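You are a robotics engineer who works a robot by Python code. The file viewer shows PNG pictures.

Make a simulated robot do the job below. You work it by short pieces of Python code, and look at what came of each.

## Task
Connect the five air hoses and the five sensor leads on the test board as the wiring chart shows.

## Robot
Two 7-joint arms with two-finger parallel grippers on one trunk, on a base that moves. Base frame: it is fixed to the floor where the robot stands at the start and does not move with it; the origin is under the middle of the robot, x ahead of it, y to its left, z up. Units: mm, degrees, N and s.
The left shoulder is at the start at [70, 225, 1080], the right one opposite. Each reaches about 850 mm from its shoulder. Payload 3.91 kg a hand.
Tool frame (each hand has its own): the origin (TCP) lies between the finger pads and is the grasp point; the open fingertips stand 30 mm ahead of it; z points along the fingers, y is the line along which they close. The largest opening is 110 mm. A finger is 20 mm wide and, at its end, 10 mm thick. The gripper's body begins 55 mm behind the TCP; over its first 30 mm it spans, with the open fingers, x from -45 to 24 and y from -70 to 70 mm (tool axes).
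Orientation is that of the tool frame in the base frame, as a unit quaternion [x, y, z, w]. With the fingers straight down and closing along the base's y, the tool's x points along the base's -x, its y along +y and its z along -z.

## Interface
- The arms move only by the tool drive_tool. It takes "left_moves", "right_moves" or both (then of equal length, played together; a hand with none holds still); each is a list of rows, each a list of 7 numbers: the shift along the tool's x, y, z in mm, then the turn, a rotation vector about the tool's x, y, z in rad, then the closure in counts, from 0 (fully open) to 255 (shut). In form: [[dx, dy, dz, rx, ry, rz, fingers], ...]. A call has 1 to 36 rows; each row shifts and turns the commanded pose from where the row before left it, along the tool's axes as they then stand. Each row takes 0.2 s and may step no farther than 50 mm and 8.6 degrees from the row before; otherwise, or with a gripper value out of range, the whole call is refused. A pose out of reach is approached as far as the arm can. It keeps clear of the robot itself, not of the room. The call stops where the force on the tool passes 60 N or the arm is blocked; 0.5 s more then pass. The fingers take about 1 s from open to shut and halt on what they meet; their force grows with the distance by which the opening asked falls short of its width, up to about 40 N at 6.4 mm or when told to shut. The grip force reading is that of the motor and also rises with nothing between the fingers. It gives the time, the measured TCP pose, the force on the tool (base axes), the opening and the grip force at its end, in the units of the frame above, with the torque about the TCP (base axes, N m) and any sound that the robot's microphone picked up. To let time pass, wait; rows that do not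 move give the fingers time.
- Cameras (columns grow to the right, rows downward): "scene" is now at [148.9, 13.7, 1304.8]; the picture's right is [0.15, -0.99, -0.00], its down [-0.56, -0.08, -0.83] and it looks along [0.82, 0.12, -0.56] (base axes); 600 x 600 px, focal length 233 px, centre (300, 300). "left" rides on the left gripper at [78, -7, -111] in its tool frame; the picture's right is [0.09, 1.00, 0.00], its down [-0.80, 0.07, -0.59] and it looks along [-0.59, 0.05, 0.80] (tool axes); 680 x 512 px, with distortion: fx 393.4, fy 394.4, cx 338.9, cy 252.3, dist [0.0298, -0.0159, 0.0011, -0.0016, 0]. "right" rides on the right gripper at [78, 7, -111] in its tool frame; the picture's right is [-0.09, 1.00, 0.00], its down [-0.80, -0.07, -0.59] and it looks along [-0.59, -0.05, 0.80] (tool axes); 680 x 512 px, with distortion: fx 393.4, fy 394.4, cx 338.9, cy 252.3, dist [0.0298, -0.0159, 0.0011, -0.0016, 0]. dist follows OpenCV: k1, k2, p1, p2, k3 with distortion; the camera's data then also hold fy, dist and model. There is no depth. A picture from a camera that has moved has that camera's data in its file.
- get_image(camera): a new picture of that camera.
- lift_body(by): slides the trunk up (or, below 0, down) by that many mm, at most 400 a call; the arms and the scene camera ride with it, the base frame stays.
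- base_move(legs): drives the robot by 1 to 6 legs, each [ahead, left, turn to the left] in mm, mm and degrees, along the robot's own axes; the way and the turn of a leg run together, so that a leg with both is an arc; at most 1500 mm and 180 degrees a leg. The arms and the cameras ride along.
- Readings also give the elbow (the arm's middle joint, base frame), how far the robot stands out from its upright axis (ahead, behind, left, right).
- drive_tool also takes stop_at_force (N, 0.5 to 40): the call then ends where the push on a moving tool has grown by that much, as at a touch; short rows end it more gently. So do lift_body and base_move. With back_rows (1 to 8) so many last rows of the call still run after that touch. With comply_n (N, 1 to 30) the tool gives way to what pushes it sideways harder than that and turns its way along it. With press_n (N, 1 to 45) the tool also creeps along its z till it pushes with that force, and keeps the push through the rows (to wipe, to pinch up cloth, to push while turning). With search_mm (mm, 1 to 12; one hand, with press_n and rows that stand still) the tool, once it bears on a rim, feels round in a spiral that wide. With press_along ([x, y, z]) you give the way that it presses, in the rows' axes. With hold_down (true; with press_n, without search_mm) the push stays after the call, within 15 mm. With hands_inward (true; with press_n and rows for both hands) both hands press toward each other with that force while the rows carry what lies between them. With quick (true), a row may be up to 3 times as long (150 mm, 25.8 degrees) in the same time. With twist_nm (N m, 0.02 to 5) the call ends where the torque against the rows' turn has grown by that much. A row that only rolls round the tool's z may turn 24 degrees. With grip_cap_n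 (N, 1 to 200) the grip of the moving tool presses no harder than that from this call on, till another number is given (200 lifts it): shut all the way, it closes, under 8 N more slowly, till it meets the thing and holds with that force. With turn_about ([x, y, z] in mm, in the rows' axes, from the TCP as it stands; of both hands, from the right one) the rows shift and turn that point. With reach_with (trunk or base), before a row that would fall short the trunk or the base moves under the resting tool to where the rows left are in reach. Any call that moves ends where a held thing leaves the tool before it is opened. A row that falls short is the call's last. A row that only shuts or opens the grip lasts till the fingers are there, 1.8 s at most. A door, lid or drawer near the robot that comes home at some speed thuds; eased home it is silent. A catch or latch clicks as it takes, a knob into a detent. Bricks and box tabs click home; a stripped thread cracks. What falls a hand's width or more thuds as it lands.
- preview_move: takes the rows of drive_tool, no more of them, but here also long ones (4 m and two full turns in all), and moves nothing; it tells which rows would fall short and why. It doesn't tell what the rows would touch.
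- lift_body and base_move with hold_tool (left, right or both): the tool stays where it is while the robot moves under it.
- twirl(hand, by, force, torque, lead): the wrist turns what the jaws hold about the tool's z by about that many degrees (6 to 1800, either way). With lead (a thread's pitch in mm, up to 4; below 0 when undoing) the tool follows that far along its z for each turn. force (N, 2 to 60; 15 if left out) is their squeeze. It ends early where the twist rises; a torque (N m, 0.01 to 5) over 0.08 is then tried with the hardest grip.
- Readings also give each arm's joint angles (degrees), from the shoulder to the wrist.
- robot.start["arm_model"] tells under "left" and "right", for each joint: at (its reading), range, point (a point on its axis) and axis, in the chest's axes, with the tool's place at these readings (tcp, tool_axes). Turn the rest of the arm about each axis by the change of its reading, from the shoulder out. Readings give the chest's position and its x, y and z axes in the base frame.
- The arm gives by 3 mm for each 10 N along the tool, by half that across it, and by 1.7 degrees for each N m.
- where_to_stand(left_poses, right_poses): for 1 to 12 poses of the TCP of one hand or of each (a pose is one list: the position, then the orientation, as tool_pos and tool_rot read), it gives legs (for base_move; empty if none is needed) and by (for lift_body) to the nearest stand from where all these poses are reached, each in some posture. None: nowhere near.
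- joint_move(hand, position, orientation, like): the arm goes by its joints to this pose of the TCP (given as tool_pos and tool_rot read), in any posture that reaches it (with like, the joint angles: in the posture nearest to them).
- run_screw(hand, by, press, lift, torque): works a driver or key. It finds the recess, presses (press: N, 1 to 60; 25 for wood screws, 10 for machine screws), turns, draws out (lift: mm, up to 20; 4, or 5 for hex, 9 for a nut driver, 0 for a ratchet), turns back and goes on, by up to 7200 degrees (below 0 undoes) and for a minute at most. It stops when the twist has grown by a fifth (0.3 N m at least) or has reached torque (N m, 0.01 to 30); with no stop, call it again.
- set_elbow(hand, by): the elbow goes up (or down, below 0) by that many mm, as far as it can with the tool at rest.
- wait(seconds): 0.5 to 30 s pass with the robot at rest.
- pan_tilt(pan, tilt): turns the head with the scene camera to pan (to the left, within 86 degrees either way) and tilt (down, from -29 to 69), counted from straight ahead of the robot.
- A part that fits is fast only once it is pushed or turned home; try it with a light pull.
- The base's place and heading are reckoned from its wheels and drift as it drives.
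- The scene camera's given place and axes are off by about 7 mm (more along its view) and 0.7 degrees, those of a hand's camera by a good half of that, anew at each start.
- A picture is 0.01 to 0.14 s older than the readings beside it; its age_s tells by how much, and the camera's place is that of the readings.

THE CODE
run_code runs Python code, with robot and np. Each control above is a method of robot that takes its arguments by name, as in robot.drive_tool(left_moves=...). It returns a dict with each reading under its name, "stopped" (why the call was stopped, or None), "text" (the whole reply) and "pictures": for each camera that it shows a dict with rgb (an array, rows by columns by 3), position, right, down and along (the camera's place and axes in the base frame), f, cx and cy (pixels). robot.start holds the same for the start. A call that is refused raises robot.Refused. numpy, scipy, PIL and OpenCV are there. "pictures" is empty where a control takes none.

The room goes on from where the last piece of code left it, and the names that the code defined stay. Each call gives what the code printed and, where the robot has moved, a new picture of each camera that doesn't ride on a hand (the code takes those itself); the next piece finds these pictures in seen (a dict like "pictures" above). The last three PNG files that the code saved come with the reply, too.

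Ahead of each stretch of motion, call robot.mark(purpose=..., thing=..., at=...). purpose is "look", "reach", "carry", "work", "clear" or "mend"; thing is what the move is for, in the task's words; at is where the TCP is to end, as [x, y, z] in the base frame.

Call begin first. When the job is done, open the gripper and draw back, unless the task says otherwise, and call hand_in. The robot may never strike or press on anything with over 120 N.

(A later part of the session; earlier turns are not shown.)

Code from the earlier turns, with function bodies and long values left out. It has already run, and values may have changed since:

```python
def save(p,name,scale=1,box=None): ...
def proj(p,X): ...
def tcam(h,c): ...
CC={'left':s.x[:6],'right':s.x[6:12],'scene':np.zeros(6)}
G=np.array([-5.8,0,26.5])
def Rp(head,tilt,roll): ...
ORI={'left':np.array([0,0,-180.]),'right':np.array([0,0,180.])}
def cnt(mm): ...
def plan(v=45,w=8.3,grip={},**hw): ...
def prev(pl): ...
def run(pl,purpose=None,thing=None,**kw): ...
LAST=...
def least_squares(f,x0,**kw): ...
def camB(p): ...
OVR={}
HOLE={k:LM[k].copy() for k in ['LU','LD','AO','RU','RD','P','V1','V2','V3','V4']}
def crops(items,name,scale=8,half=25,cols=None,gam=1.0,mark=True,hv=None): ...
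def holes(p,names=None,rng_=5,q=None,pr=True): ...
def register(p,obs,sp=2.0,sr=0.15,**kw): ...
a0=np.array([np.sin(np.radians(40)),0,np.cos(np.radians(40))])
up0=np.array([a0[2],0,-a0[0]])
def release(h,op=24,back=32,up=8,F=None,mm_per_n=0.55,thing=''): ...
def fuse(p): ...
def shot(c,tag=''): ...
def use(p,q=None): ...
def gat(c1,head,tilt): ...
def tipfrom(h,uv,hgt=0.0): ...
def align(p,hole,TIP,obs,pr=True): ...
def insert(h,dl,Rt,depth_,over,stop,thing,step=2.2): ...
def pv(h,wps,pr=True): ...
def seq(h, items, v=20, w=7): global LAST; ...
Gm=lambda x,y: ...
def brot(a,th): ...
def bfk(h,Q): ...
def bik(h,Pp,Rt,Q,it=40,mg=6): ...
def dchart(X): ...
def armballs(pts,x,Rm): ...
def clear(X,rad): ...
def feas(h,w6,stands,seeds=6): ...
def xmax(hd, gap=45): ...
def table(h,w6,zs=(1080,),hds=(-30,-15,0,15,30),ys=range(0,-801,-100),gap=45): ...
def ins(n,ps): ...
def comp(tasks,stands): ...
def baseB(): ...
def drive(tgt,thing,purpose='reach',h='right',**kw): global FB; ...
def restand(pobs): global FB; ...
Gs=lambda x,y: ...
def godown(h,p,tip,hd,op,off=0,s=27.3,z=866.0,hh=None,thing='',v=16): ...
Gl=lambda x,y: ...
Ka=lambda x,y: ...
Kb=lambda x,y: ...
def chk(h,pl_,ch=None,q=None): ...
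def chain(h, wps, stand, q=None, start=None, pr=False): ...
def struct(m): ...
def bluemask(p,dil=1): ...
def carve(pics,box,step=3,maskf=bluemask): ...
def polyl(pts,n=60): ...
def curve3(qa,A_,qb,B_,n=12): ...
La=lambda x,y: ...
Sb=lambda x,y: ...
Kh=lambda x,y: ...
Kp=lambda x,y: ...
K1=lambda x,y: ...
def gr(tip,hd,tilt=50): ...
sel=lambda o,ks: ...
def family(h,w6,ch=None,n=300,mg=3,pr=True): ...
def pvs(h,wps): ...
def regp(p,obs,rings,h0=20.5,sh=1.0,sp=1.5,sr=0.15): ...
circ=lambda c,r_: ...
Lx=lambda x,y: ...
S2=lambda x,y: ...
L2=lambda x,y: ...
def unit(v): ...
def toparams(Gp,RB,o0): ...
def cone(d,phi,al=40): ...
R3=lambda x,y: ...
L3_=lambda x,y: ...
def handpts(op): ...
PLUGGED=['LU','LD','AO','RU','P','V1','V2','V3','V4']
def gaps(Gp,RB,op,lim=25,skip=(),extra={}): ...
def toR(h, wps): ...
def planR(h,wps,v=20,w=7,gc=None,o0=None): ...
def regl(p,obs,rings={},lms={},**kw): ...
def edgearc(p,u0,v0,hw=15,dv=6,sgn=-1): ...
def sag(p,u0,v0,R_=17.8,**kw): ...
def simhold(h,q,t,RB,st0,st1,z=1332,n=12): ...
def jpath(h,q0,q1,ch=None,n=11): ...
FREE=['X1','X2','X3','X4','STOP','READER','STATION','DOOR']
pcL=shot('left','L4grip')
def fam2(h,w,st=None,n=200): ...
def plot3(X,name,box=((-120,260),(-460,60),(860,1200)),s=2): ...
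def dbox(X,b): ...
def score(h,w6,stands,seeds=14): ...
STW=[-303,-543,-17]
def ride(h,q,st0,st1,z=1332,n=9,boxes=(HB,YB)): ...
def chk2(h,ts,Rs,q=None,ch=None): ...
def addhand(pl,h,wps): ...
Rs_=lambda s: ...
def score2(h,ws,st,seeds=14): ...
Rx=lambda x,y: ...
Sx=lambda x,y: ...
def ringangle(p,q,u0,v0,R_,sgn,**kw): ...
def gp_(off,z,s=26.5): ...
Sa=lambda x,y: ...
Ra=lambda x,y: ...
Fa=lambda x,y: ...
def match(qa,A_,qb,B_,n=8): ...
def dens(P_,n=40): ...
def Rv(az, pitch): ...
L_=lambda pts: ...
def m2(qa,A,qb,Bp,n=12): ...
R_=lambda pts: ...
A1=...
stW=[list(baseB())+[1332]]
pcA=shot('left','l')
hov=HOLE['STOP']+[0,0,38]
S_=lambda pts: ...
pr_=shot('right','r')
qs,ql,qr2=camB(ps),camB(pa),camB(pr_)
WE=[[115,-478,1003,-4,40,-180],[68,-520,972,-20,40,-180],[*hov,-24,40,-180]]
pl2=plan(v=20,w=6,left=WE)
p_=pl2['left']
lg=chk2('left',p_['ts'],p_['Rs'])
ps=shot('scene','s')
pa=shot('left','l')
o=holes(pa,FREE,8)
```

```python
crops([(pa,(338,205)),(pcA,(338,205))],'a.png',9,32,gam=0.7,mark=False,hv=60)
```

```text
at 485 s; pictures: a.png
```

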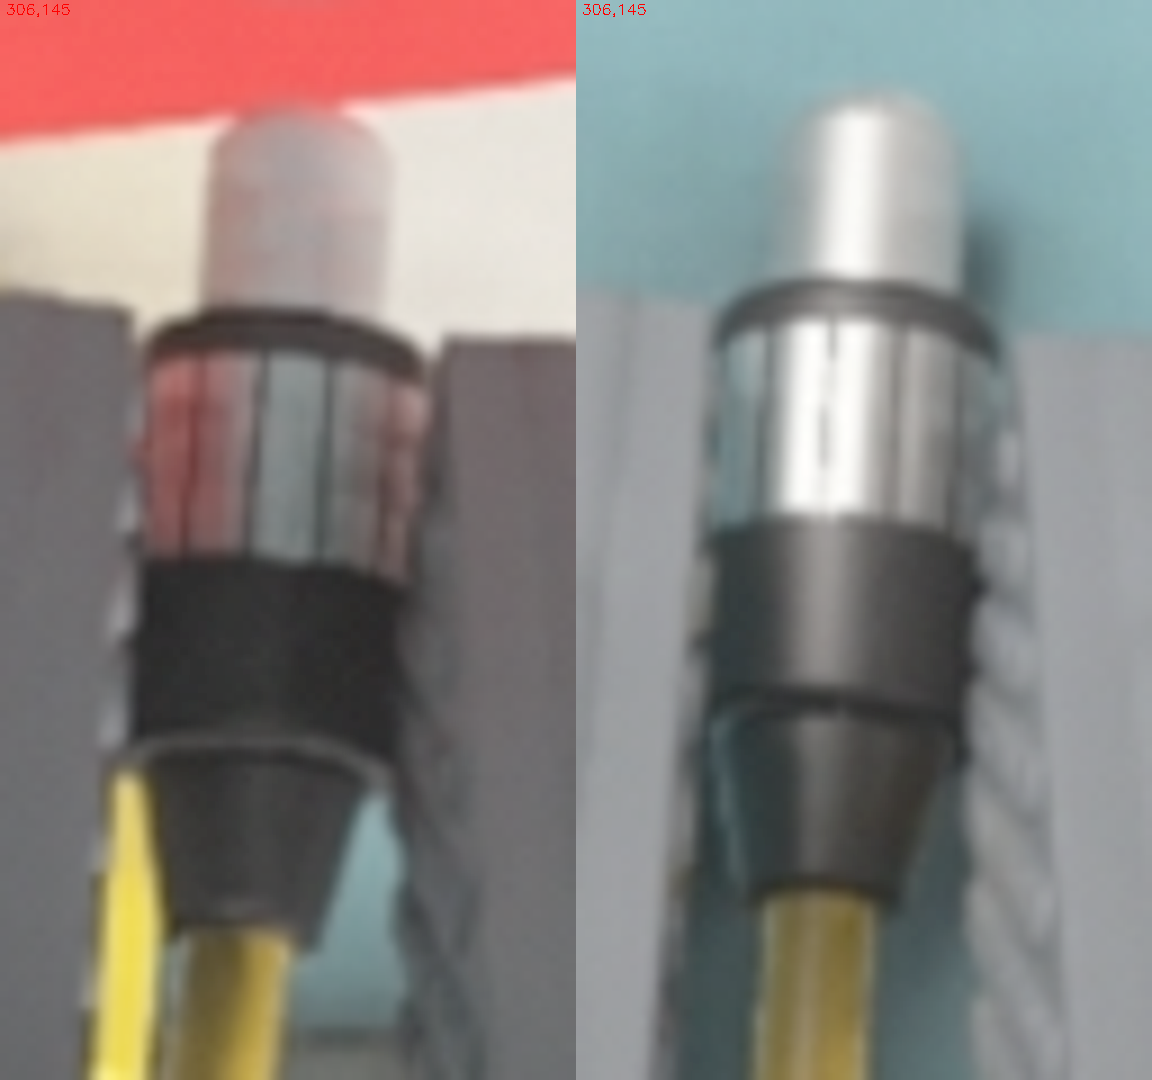

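```python
def prof(p,u0,u1,v0=148,v1=256):
    a=np.asarray(p['rgb']).astype(float);vs=np.arange(v0,v1);us=np.round(u0+(u1-u0)*(vs-v0)/(v1-v0)).astype(int)
    return vs,np.array([a[v,u-2:u+3].mean(0) for v,u in zip(vs,us)])
def edges(p,u0,u1,guess):
    vs,c=prof(p,u0,u1);d=np.linalg.norm(np.diff(c,axis=0),axis=1);out=[]
    for g_ in guess:
        i0=int(g_-vs[0]);i=i0-2+int(np.argmax(d[i0-2:i0+2]));w=d[i-1:i+2]-0.5*d[i-1:i+2].min();out.append(vs[0]+0.5+w@np.arange(i-1,i+2)/w.sum())
    return np.array(out)
eA=edges(pcA,339,333,[155,176,180.3,202.5,244]);eN=edges(pa,339.5,332.5,[156.5,179,184,207,248]);print(eA,eN)
RAD=np.array([2.5,6.3,6.5,6.5,3.0])
tc=tcam('left',CC['left'])
SF=np.array([tipfrom('left',(337,v),r_)[1] for v,r_ in zip(eA,RAD)]);print(SF)
def pmodel(x,SF=SF):
    a=np.cos(x[2])*a0+np.sin(x[2])*up0;u=np.cos(x[2])*up0-np.sin(x[2])*a0;O=G+x[0]*a0+x[1]*up0
    return O,a,u,np.array([O+s_*a+r_*u for s_,r_ in zip(SF,RAD)])
def fitp(e,tc=tc,SF=SF,sh=1.0):
    f=lambda x:np.r_[(proj(tc,pmodel(x,SF)[3])[:,1]-e)/0.25,x[1]/sh]
    s_=least_squares(f,[0,0,0]);print('slide %.1f hgt %.1f pitch %.1f'%(s_.x[0],s_.x[1],np.degrees(s_.x[2])),s_.fun.round(1));return s_.x
for sh in (0.3,1,5): x_=fitp(eN,sh=sh)
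for p,e in((pcA,eA),(pa,eN)): print(sag(p,338,e[1],R_=17,sgn=-1,hw=13),'|',sag(p,336.5,e[3],sgn=-1,hw=13))
```

```text
[156.79 175.35 180.21 201.43 243.89] [156.59 178.64 183.93 206.48 247.76]
[ 25.9   15.68  13.47   4.35 -12.25]
slide -1.1 hgt -0.3 pitch 9.2 [ 0.  -0.8 -0.8 -1.1  2.5 -1.2]
slide -0.5 hgt -1.6 pitch 10.4 [-0.1 -0.2 -0.1 -0.7  1.1 -1.6]
slide -0.2 hgt -2.4 pitch 11.1 [-0.2  0.2  0.3 -0.5  0.2 -0.5]
centre v 182.7 slope 0.095 angle 26.2 rms 1.51 | centre v 208.8 slope 0.092 angle 24.2 rms 0.16
centre v 185.5 slope 0.098 angle 23.9 rms 0.10 | centre v 210.3 slope 0.101 angle 13.1 rms 0.24
at 485 s; pictures: none, as the robot has not moved
```

```python
eR=edges(pcL,338.5,332.5,[153.5,175,179.5,202,243.5]);print(eR)
print(sag(pcL,337.5,eR[1],R_=17,hw=13),'|',sag(pcL,336,eR[3],hw=13))
eA[0]=154.5;eN[0]=156.2
SF=np.array([tipfrom('left',(337,v),r_)[1] for v,r_ in zip(eA,RAD)]);print(SF)
for sh in (0.3,1,5): x_=fitp(eN,SF=SF,sh=sh)
for v in (160,165,170):
    for p in (pcA,pcL,pa): print(np.asarray(p['rgb'])[v,325:355].mean(1).round(0).astype(int).tolist())
    break
```

```text
[153.69 174.47 179.35 200.81 243.13]
centre v 182.4 slope 0.098 angle 27.7 rms 0.79 | centre v 207.2 slope 0.072 angle 21.0 rms 0.11
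[ 26.96  15.68  13.47   4.35 -12.25]
slide -1.4 hgt -0.2 pitch 4.6 [-0.3  0.8 -0.  -2.5  2.  -0.6]
slide -1.1 hgt -1.0 pitch 5.3 [-0.5  1.1  0.4 -2.3  1.3 -1. ]
slide -0.7 hgt -1.8 pitch 6.0 [-0.7  1.4  0.7 -2.   0.6 -0.4]
[131, 131, 132, 132, 131, 135, 143, 154, 177, 203, 226, 241, 246, 237, 219, 196, 180, 169, 165, 160, 153, 148, 143, 138, 136, 136, 138, 138, 139, 139]
[115, 113, 109, 113, 120, 126, 134, 148, 159, 171, 181, 187, 188, 181, 175, 174, 174, 180, 171, 153, 140, 133, 123, 122, 123, 125, 124, 127, 128, 128]
[212, 216, 215, 213, 189, 147, 129, 128, 131, 133, 133, 133, 135, 137, 138, 142, 147, 151, 156, 163, 166, 170, 178, 200, 214, 216, 215, 215, 214, 215]
at 485 s; pictures: none, as the robot has not moved
```

```python
TIP,s=tipfrom('left',(339.0,156.2),1.7);print(TIP,s)
dl,t,Rt=align(pa,'STOP',TIP,o)
OVR['left']=(LAST,t,Rt);Rn=Rp(-24,46,-180);tipT=t+Rt@TIP+[dl[0],dl[1],dl[2]+6.5]
Gn=tipT-Rn@TIP+Rn@G;print(Gn)
pl2=plan(v=10,w=3,left=[[*Gn,-24,46,-180]])
r=run(pl2,'carry','sensor lead STOP-X2')
pa=shot('left','l');o=holes(pa,FREE,8)
dl,t,Rt=align(pa,'STOP',TIP,o)
crops([(pa,(340,165))],'c.png',8,70,gam=0.8,mark=False,hv=60)
```

```text
[12.65  0.2  45.84] 26.673521151692892
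reg shift [-2.23  1.48  0.03] [0.13 0.02 0.08] res [-0.1  0.1  0.   0.2  0.1 -0.2]
delta [  3.74  -2.69 -11.75] axis [-0.01 -0.01 -1.  ]
[  55.72 -527.82  935.19]
t 486.0 stopped None left joints allow a turn about the tool's z of: [320.0, -180.0]
  left G [  57.1 -529.6  935.9  -23.4   46.3 -179.6] F [ 0.7 -0.1 -0.7] w 12.1 gf 40.0 q [  79   24 -114   97  -20  -42  114] elb [-180. -170. 1267.]
X2 [ 1.8 -1.6] 0.14 0.53 | X3 [ 1.  -0.6] 0.12 0.51 | STOP [ 2.6 -2.7] 0.64 0.77 | 
reg shift [-2.35  2.87 -0.23] [0.05 0.13 0.  ] res [-0.   0.  -0.3  0.1  0.2 -0.1]
delta [ 0.63 -0.18 -7.07] axis [ 0.1  -0.04 -0.99]
at 486 s; pictures: scene, c.png
```

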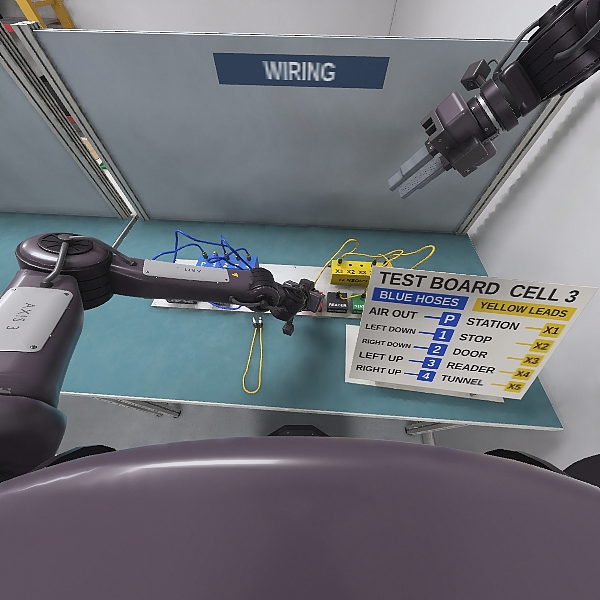

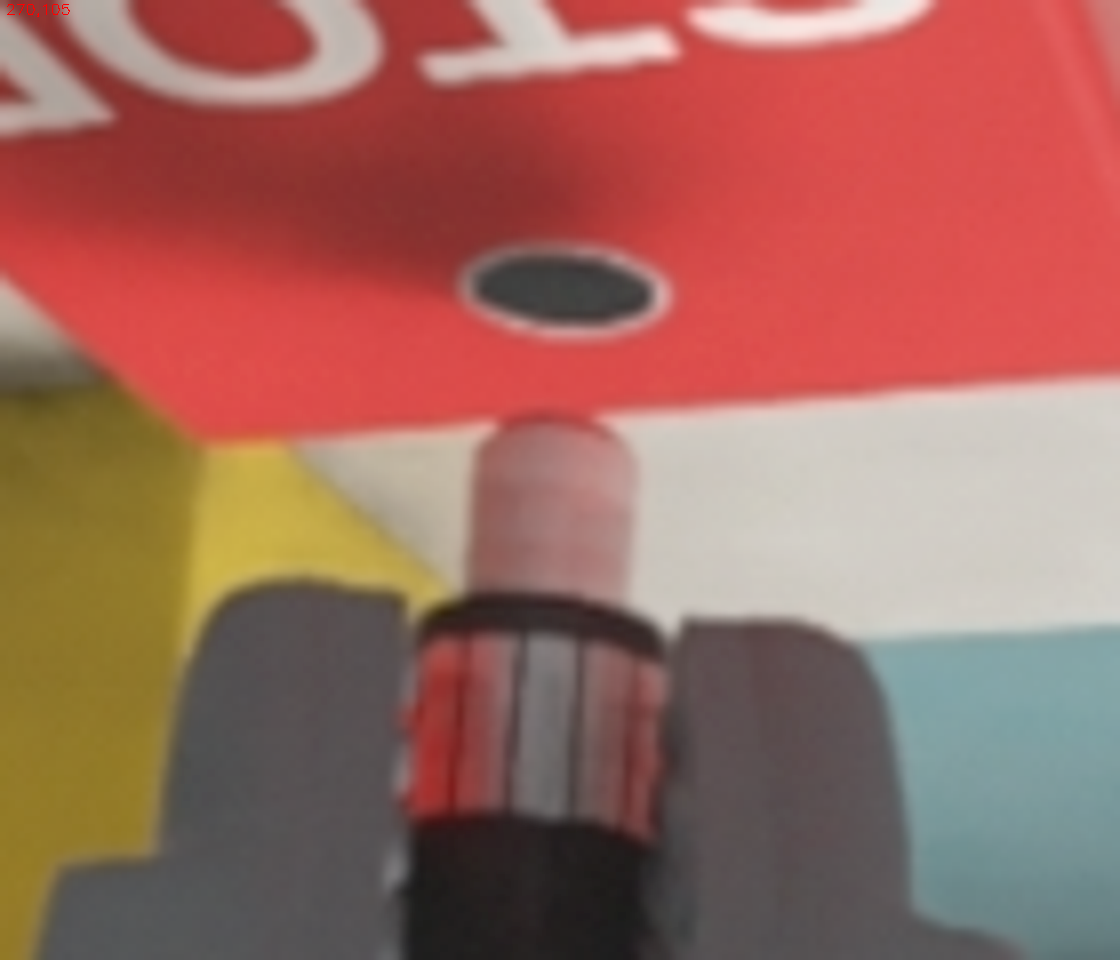

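```python
r=insert('left',dl,Rt,12,10.5,22,'sensor lead STOP-X2',step=2.6)
pb=shot('left','l')
crops([(pb,(320,190))],'a.png',6,90,gam=0.8,mark=False,hv=70)
```

```text
t 488.9 stopped None left joints allow a turn about the tool's z of: [320.0, -180.0] heard: snap
  left G [  57.4 -529.7  917.3  -23.6   46.9 -179.7] F [-4.2  4.9 20.5] w 12.2 gf 40.4 q [  77   22 -116   93  -15  -41  111] elb [-182. -181. 1260.]
at 489 s; pictures: scene, a.png
```

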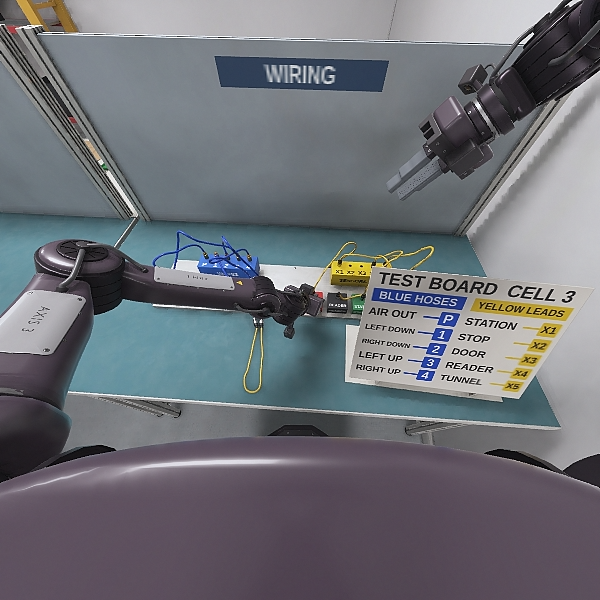

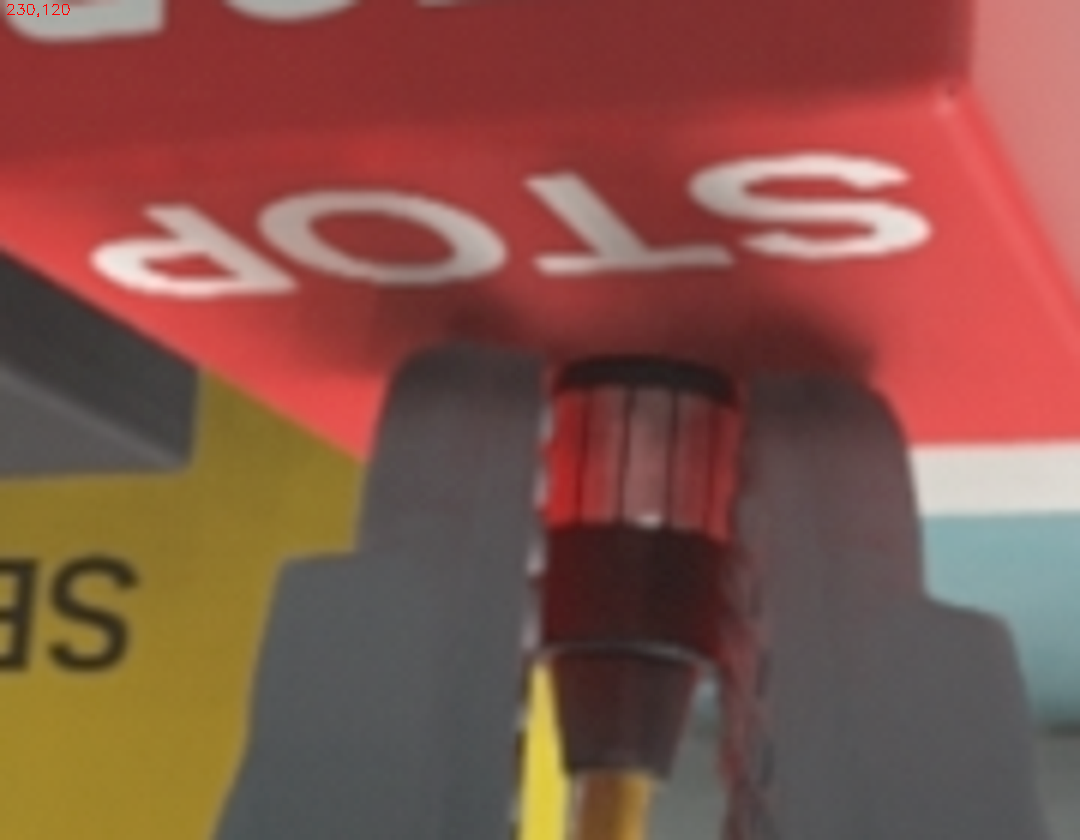

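```python
r=release('left',24,40,14,thing='sensor lead STOP-X2')
PLUGGED.append('STOP');FREE.remove('STOP')
ps=shot('scene','s');pa=shot('left','l');pr_=shot('right','r')
crops([(ps,(315,280))],'a.png',8,70,mark=False,hv=60);save(pa,'b.png',1.5);save(pr_,'c.png',1.5)
```

```text
t 490.9 stopped None left joints allow a turn about the tool's z of: [320.0, -180.0]
  left G [  22.7 -513.7  931.7  -23.6   46.  -179.5] F [-0.3  0.2  0.8] w 24.4 gf 0.0 q [  79   28 -117  104  -17  -45  113] elb [-193. -155. 1271.]
at 491 s; pictures: scene, a.png, b.png, c.png
```

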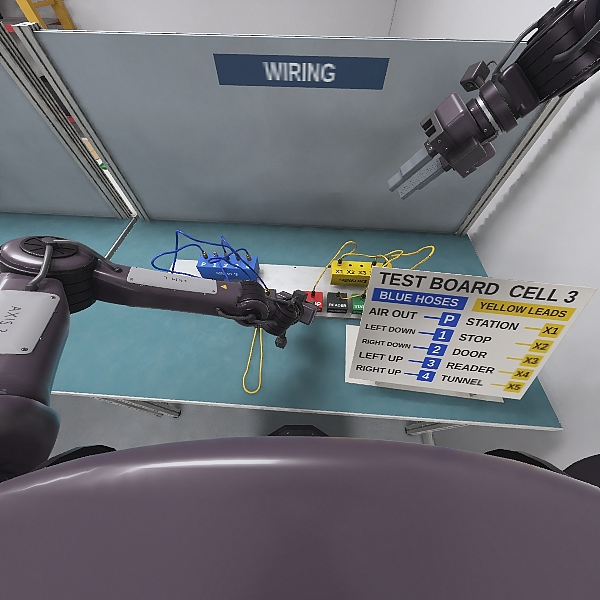

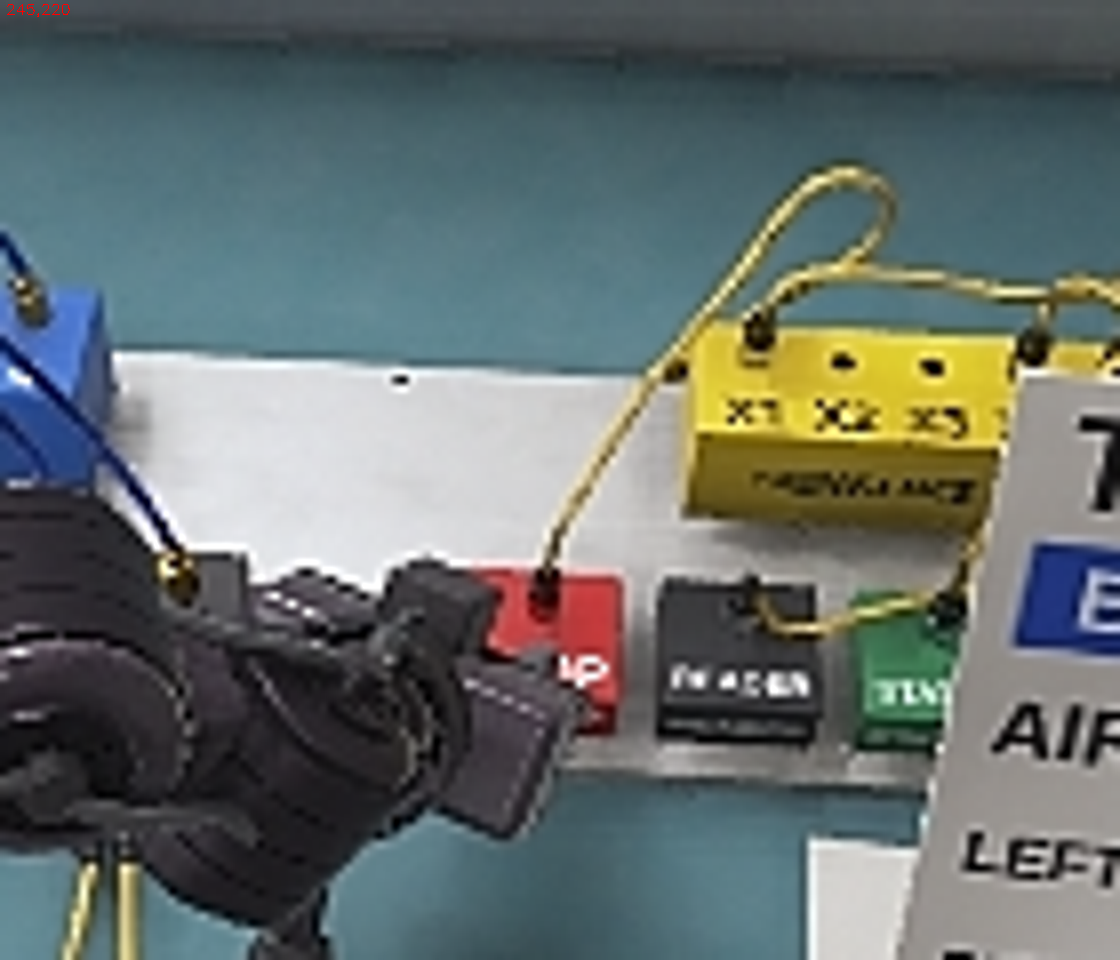

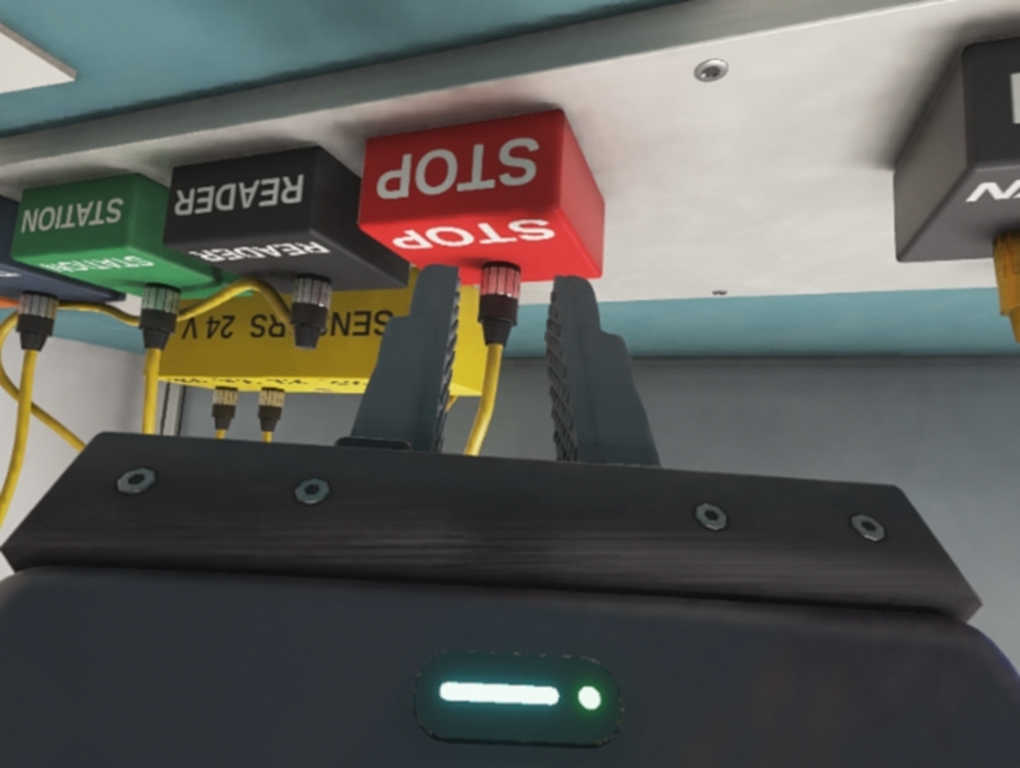

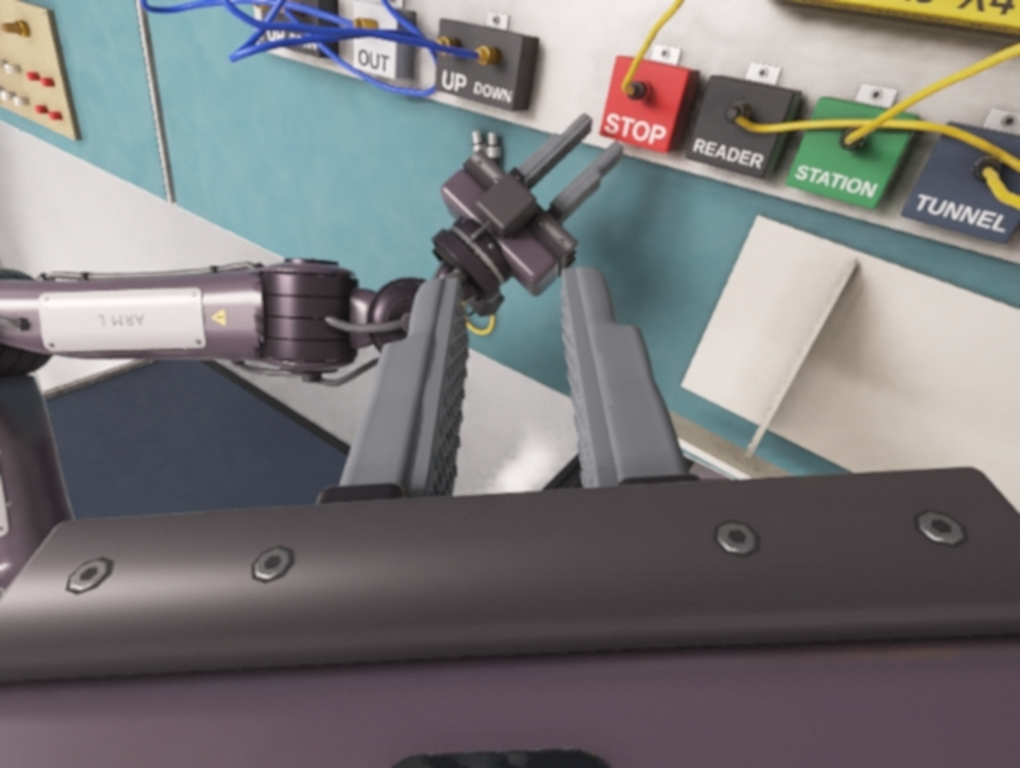

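```python
PL0=list(PLUGGED)
stWn=[STW+[1332]]
for hole,extra_ in(('X2',[]),('X2',['X3']),('X3',[]),('X3',['X2'])):
    PLUGGED[:]=PL0+extra_
    for ps_ in(-150,-160,-170,180):
        print(hole,extra_,ps_,int(score('left',ins(hole,ps_),stWn)[0][0]),gaps(HOLE[hole]+[0,0,16],Rp(ps_,40,180),18,22))
PLUGGED[:]=PL0
```

```text
X2 [] -150 19 f-1/plugX1 2 f+1/yel 3 f-1/yel 3
X2 [] -160 19 f+1/yel 3 f-1/yel 3 f-1/plugX1 5
X2 [] -170 -99 f+1/yel 3 f-1/yel 3 f-1/plugX1 7
X2 [] 180 -99 f+1/yel 3 f-1/yel 3 f-1/plugX1 9
X2 ['X3'] -150 24 f-1/plugX1 2 f+1/yel 3 f-1/yel 3 f+1/plugX3 13
X2 ['X3'] -160 15 f+1/yel 3 f-1/yel 3 f-1/plugX1 5 f+1/plugX3 12
X2 ['X3'] -170 -99 f+1/yel 3 f-1/yel 3 f-1/plugX1 7 f+1/plugX3 11
X2 ['X3'] 180 -99 f+1/yel 3 f-1/yel 3 f+1/plugX3 9 f-1/plugX1 9
X3 [] -150 26 f+1/yel 3 f-1/yel 3 f+1/plugX4 13
X3 [] -160 14 f+1/yel 3 f-1/yel 3 f+1/plugX4 12
X3 [] -170 -99 f+1/yel 3 f-1/yel 3 f+1/plugX4 11
X3 [] 180 -99 f+1/yel 3 f-1/yel 3 f+1/plugX4 9
X3 ['X2'] -150 26 f-1/plugX2 2 f+1/yel 3 f-1/yel 3 f+1/plugX4 13
X3 ['X2'] -160 15 f+1/yel 3 f-1/yel 3 f-1/plugX2 5 f+1/plugX4 12
X3 ['X2'] -170 -99 f+1/yel 3 f-1/yel 3 f-1/plugX2 7 f+1/plugX4 11
X3 ['X2'] 180 -99 f+1/yel 3 f-1/yel 3 f+1/plugX4 9 f-1/plugX2 9
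at 491 s; pictures: none, as the robot has not moved
```

```python
WF=[[-15,-480,985,-24,40,-180],[-90,-350,1075,-24,24,-180]]
pl2=plan(v=35,left=WF);prev(pl2)
p_=pl2['left'];lg=chk2('left',p_['ts'],p_['Rs'])
ride('left',lg[-1][0],baseB(),STW);ride('right',np.array(LAST['right_joint angles']),baseB(),STW)
for az,pt in((130,10),(110,10),(90,10),(150,10),(130,30),(130,-20)):
    s_,q_=score('left',[215,-590,880,az,pt,0],stWn,30);print(az,pt,s_,q_.round(0))
```

```text
9 rows; every row is in reach
left chart 66 hoses 66 err 0 qmin [  77.   28. -116.  103.  -73.  -45.  111.] qmax [ 93.  61. -90. 134. -17. -15. 136.] end [ 93.  61. -90. 134. -73. -15. 134.]
left ride [-97, -352, 1077] c232 h113 y281 | [-64, -373, 1077] c206 h80 y246 | [-32, -394, 1077] c182 h53 y213 | [0, -416, 1077] c161 h27 y180 | [30, -437, 1077] c142 h15 y148 | [60, -459, 1077] c126 h26 y119 | [89, -481, 1077] c115 h42 y92 | [117, -504, 1077] c113 h48 y70 | [144, -526, 1077] c117 h61 y51
right ride [18, -665, 1291] c116 h344 y152 | [37, -691, 1291] c124 h367 y150 | [55, -716, 1291] c134 h389 y150 | [73, -741, 1291] c145 h412 y150 | [89, -766, 1291] c156 h434 y150 | [104, -790, 1291] c167 h457 y150 | [118, -814, 1291] c177 h479 y153 | [131, -837, 1291] c187 h500 y159 | [144, -860, 1291] c197 h508 y168
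130 10 [17.89] [[  88.    9. -125.   65.  -66.   17.  116.]]
110 10 [18.54] [[  90.    7. -128.   68.  -64.   16.  100.]]
90 10 [16.74] [[  89.    9. -124.   69.  -67.    9.   79.]]
150 10 [19.4] [[  88.   10. -124.   65.  -65.   19.  134.]]
130 30 [-99.] [[  78.  -17. -141.   27.  -78.   38.  102.]]
130 -20 [25.37] [[  80.   38. -112.   97.  -44.  -18.  110.]]
at 491 s; pictures: scene
```

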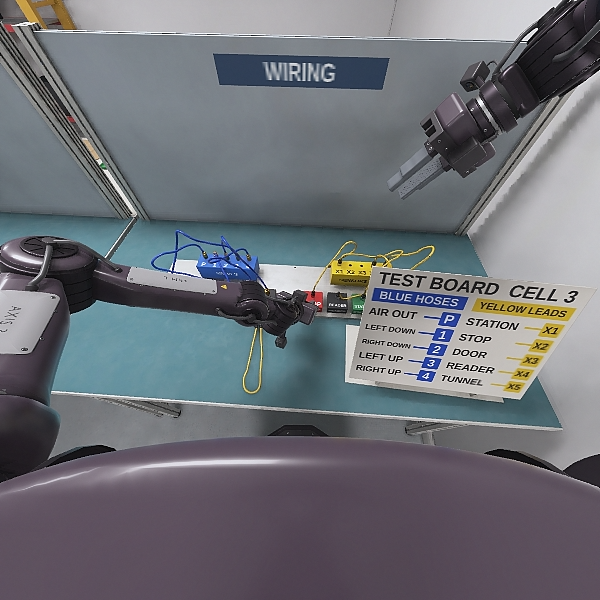

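```python
WF=[[-15,-482,985,-24,40,-180],[-88,-360,1085,-24,26,-180]]
pl2=plan(v=35,left=WF)
r=run(pl2,'reach','sensor lead STOP-X2')
if not r['stopped']:
    r=drive(STW,'sensor lead STOP-X2','reach','left')
    for hh in ORI: ORI[hh]=ORI[hh]+[-20,0,0]
ps=shot('scene','s');pa=shot('left','l');pr_=shot('right','r')
os_=holes(ps,FREE,12);or_=holes(pr_,FREE,12);ol_=holes(pa,FREE,12)
save(ps,'a.png',2);save(pa,'b.png',2);save(pr_,'c.png',2)
```

```text
t 493.3 stopped None left joints allow a turn about the tool's z of: [310.0, -30.0]
  left G [ -87.9 -358.9 1085.2  -23.9   25.9 -179.9] F [-0.3 -0.7  0. ] w 24.4 gf 0.1 q [ 99  60 -97 136 -70 -15 137] elb [-299.  -35. 1359.]
from [-510.51 -522.26    3.23] leg [209.6   4.3 -20.2]
t 495.9 stopped None
  left G [ 145.4 -535.  1084.9  -44.4   25.7 -180.2] F [ 0.8 -0.6 -0.6] w 24.4 gf 0.1 q [ 99  60 -97 136 -70 -16 137] elb [  62. -158. 1360.]
  right G [ 151.1 -859.1 1284.4   63.    34.8   70.8] F [-0.4  0.9 -0.1] w 24.4 gf 0.1 q [ 127   52 -106   91  -71   44  -48] elb [ -214. -1035.  1454.]
base [-302.6  -539.36  -16.87]
X2 [ 0.3 -0.2] 1.13 0.62 | X3 [ 0.  -0.4] 1.33 0.63 | DOOR [ 0.  -0.7] 0.79 0.61 | 
X2 [-2.   0.1] 0.48 0.63 | X3 [-2.  -0.1] 0.41 0.65 | DOOR [-1.7 -1. ] 0.60 0.68 | 
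X2 [ 0.1 -0.7] 0.66 0.72 | X3 [-0.1 -0.8] 0.66 0.71 | DOOR [-0.6 -0.9] 0.34 0.60 |
at 496 s; pictures: scene, a.png, b.png, c.png
```

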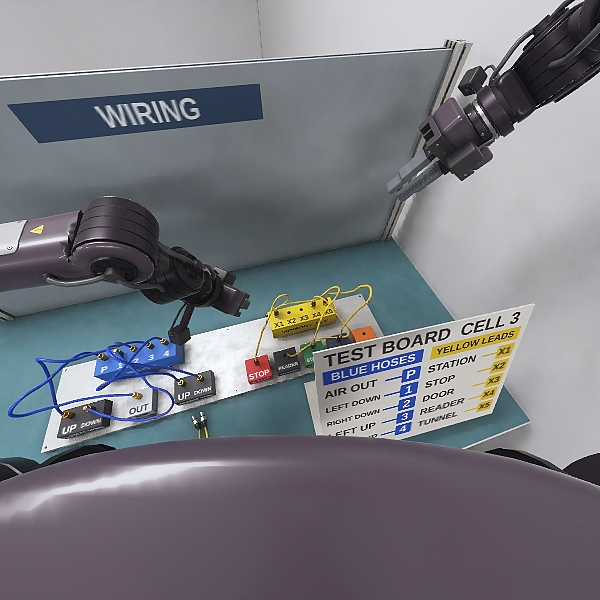

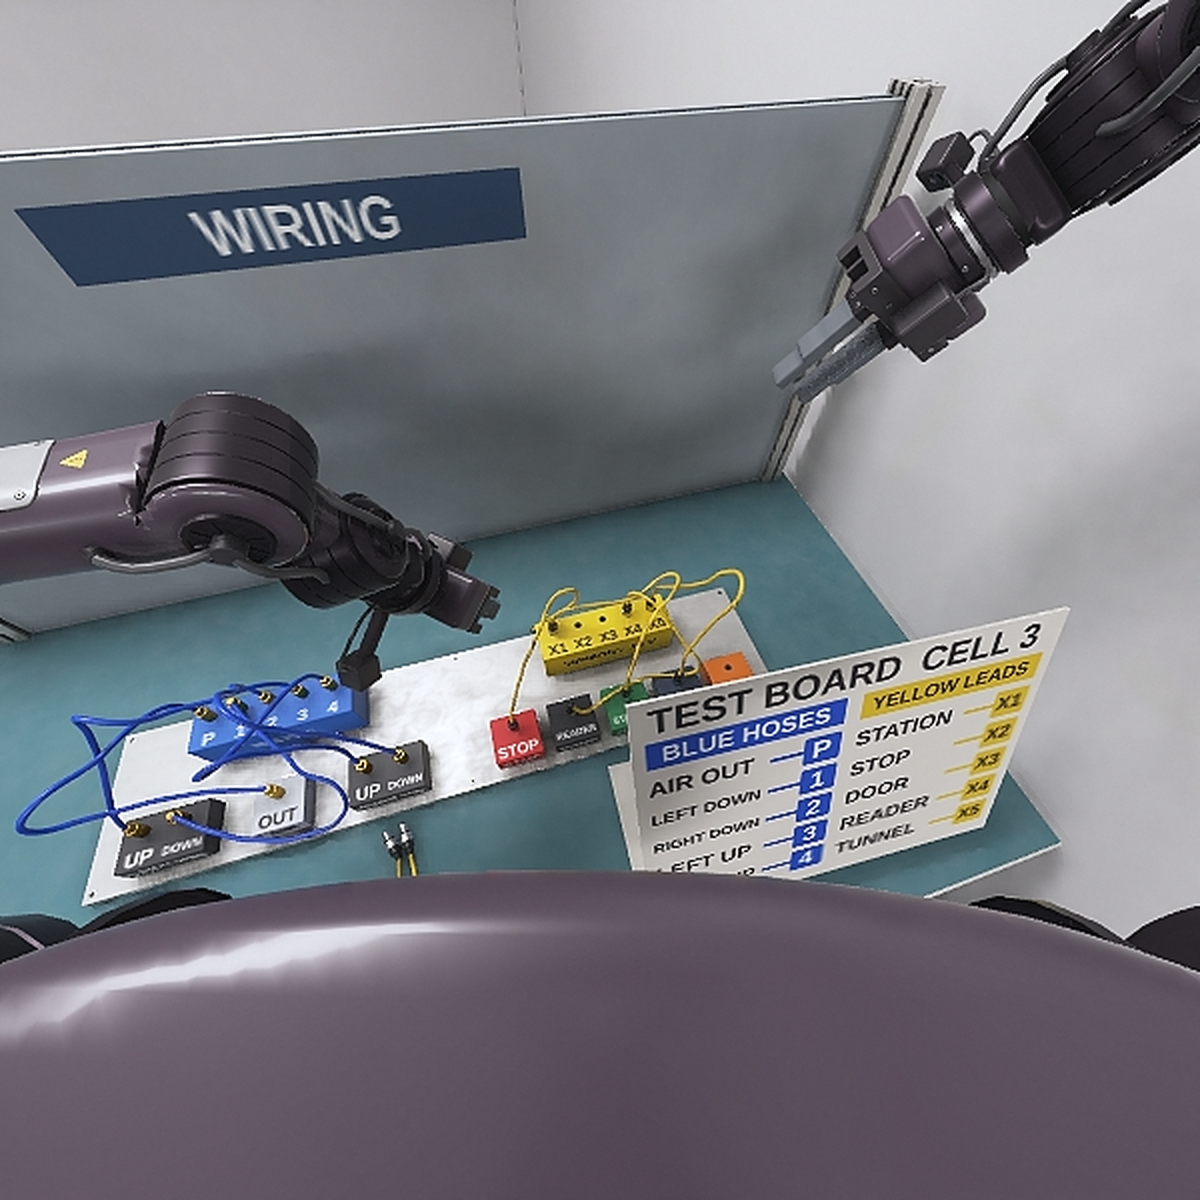

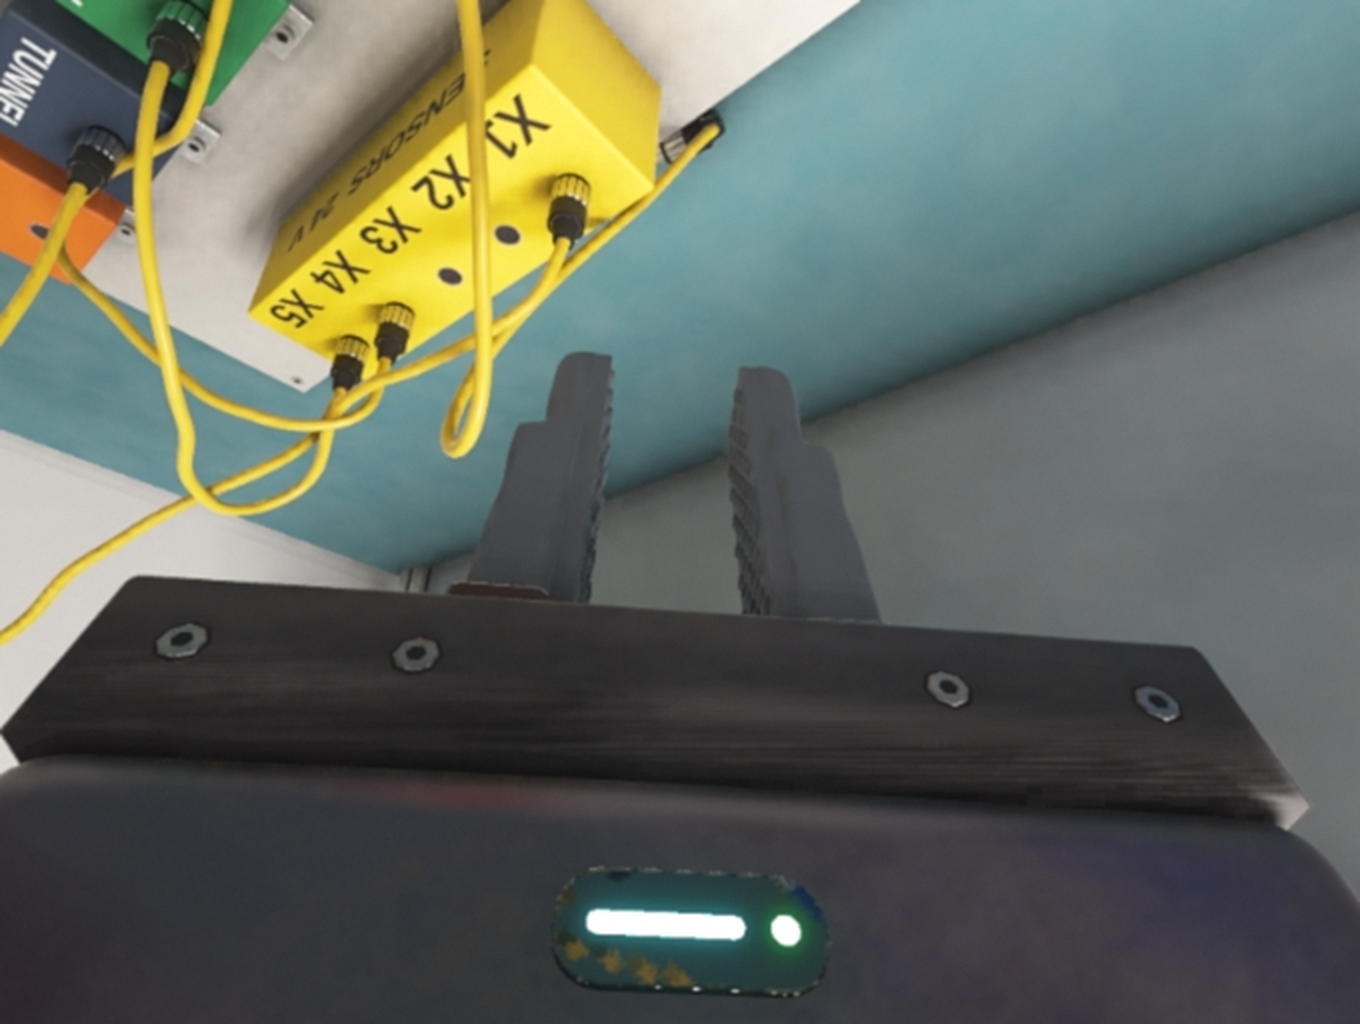

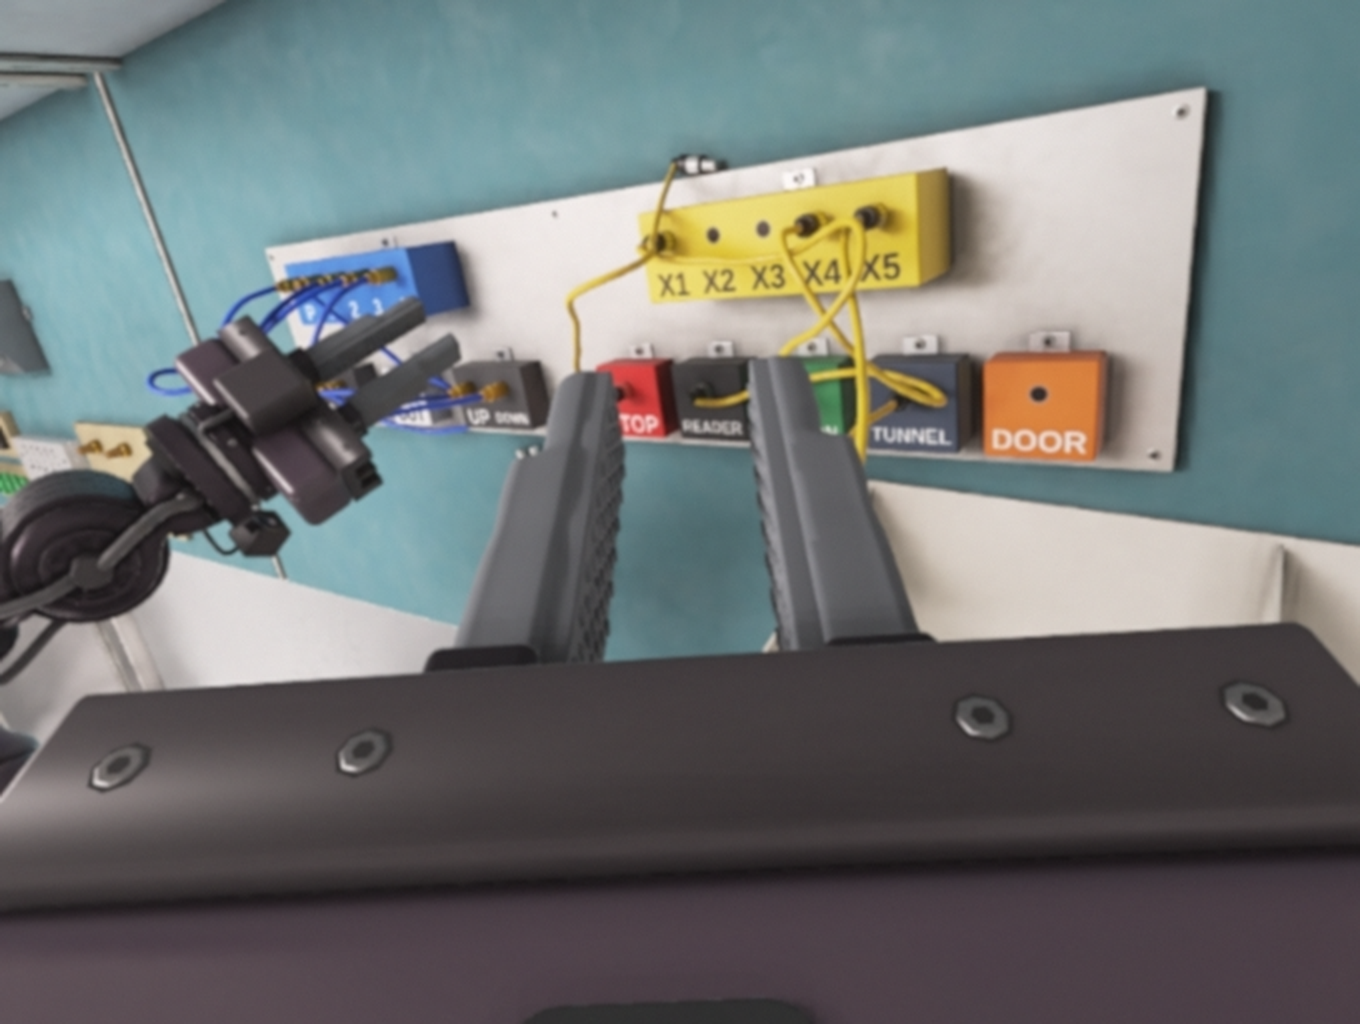

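```python
restand([(ps,os_),(pr_,or_),(pa,ol_)])
qs,ql,qr2=camB(ps),register(pa,ol_),register(pr_,or_)
crops([(pa,(345,72)),(pr_,(348,84))],'a.png',12,25,mark=False,gam=0.7)
L_=lambda pts:np.array(pts)/2.
AL=match(ql,L_([(712,130),(660,190),(570,265),(500,335),(465,390),(447,435),(455,450),(475,430),(485,330),(478,150),(468,0)]),qr2,L_([(678,160),(665,190),(652,250),(610,275),(575,292),(570,305),(577,330),(577,372)]),14)
```

```text
stand shift [-0.56 -0.28 -0.02] cost 2.1 [ 0.1  0.2  0.1  0.  -0.  -0.  -0.  -0.5  0.2 -0.1  0.  -0.  -0.3 -0.5  0.1 -0.  -0.   0. ]
base [-301.89 -539.17  -16.86]
reg shift [-0.42 -0.35 -0.78] [-0.01 -0.03  0.04] res [-0.1 -0.1  0.   0.   0.   0. ]
reg shift [ 0.52  0.6  -1.08] [-0.07  0.03 -0.1 ] res [ 0.1 -0.   0.1 -0.1 -0.2  0.1]
[ 222. -586.  866.] 0.1 [ 210. -600.  900.] 0.0 [ 196. -613.  931.] 0.0 [ 183. -625.  957.] 0.0 [ 157. -612. 1005.] 0.0 [ 145. -608. 1037.] 0.1 [ 172. -664. 1021.] 0.0 [ 179. -658. 1008.] 0.0 [ 141. -602. 1030.] 0.0 [ 131. -593. 1018.] 0.2 [ 120. -583. 1008.] 0.0 [ 110. -573. 1000.] 0.2 [ 101. -564.  993.] 0.0 [  92. -556.  986.] 0.2
at 496 s; pictures: a.png
```

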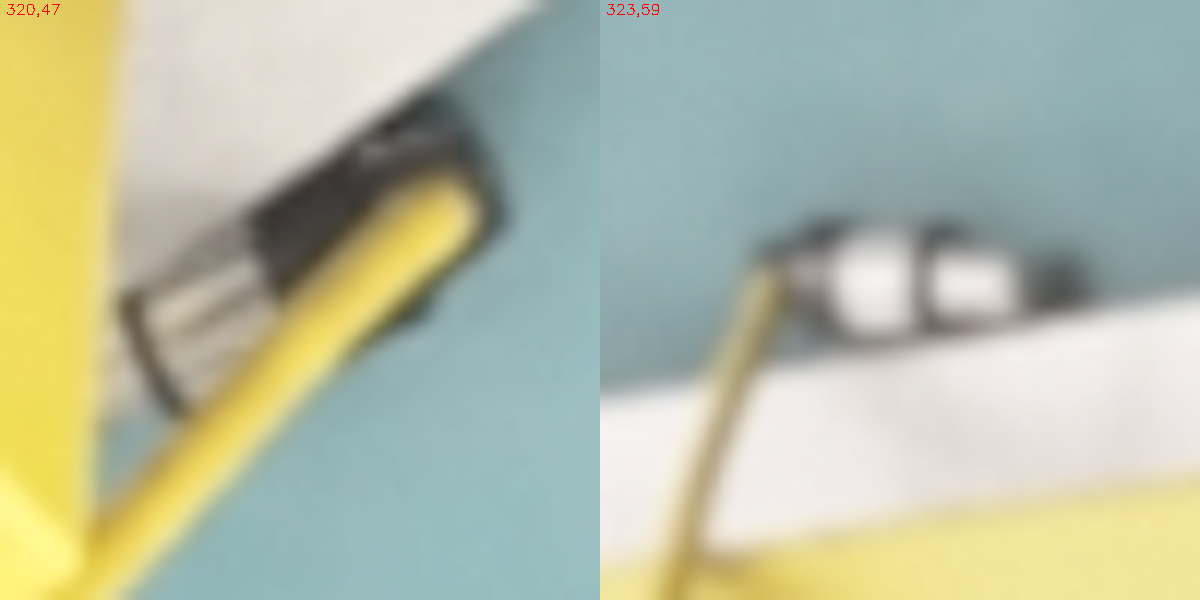

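```python
LP=np.array([[222,-586,866],[210,-600,900],[196,-613,931],[183,-625,957],[176,-645,990],[172,-664,1021],[155,-630,1035],[141,-602,1030],[120,-583,1008],[92,-556,986],[60,-532,950]],float)
LPd=np.concatenate([np.linspace(a,b,6) for a,b in zip(LP[2:-1],LP[3:])])
Gp=np.array([214.3,-595,888.])
for az in(10,25,40):
    for pt in(-10,-20,-28):
        print(az,pt,int(score('left',[*Gp,az,pt,0],stW,20)[0][0]),gaps(Gp,Rv(az,pt),15,22,extra={'loop':LPd,'sta':A1[:4]}))
```

```text
10 -10 22 f-1/board 12 f+1/board 12 body/loop 14 f-1/yel 18 body/plugX1 19 body/sta 20 f+1/yel 21 f+1/table 22 f-1/table 22
10 -20 19 f-1/board 11 f+1/board 13 f-1/yel 18 f+1/table 19 f-1/table 19 f+1/yel 21
10 -28 13 f-1/board 10 f+1/board 12 f+1/table 17 f-1/table 17 f-1/yel 18 f+1/yel 20
25 -10 25 f-1/board 11 f+1/board 13 f-1/yel 14 body/plugX1 20 body/loop 20 body/sta 21 f+1/table 22 f-1/table 22
25 -20 23 f-1/board 10 f+1/board 13 f-1/yel 14 f+1/table 19 f-1/table 19
25 -28 22 f-1/board 8 f+1/board 13 f-1/yel 14 f+1/table 17 f-1/table 17
40 -10 26 f-1/board 10 f-1/yel 11 f+1/board 13 body/plugX1 18 body/sta 20 f+1/table 22 f-1/table 22
40 -20 27 f-1/board 8 f-1/yel 11 f+1/board 14 f+1/table 19 f-1/table 19
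40 -28 25 f-1/board 6 f-1/yel 10 f+1/board 14 f+1/table 17 f-1/table 17
at 496 s; pictures: none, as the robot has not moved
```

```python
Rpin=Rv(22,-18);pre=Gp-42*Rpin[:,2]+[6,2,0]
WG=[([205,-520,1065],Rv(92,-18)),([250,-558,1000],Rv(42,-18)),(pre,Rpin)]
pl2=planR('left',WG,v=26,w=8,gc=cnt(17),o0=[-158,18,-180]);prev(pl2)
p_=pl2['left'];lg=chk2('left',p_['ts'],p_['Rs'])
for t_,R__ in list(zip(p_['ts'],p_['Rs'].as_matrix()))[::2]: print((t_+R__@G).round(0),gaps(t_+R__@G,R__,20,40,extra={'loop':LPd,'sta':A1[:4]}))
```

```text
16 rows; every row is in reach
left chart 114 hoses 39 err 0 qmin [  90.   17. -120.   61.  -70.  -15.   -4.] qmax [ 99.  63. -97. 135. -64.  32. 137.] end [  90.   17. -120.   61.  -64.   32.   -4.]
[ 146. -535. 1085.] 
[ 164. -527. 1083.] 
[ 186. -521. 1075.] 
[ 204. -520. 1065.] 
[ 223. -525. 1052.] 
[ 241. -539. 1032.] 
[ 250. -555. 1005.] 
[ 243. -574.  962.] 
[ 232. -588.  928.] f-1/yel 34 f+1/loop 35 f-1/loop 40
at 496 s; pictures: scene
```

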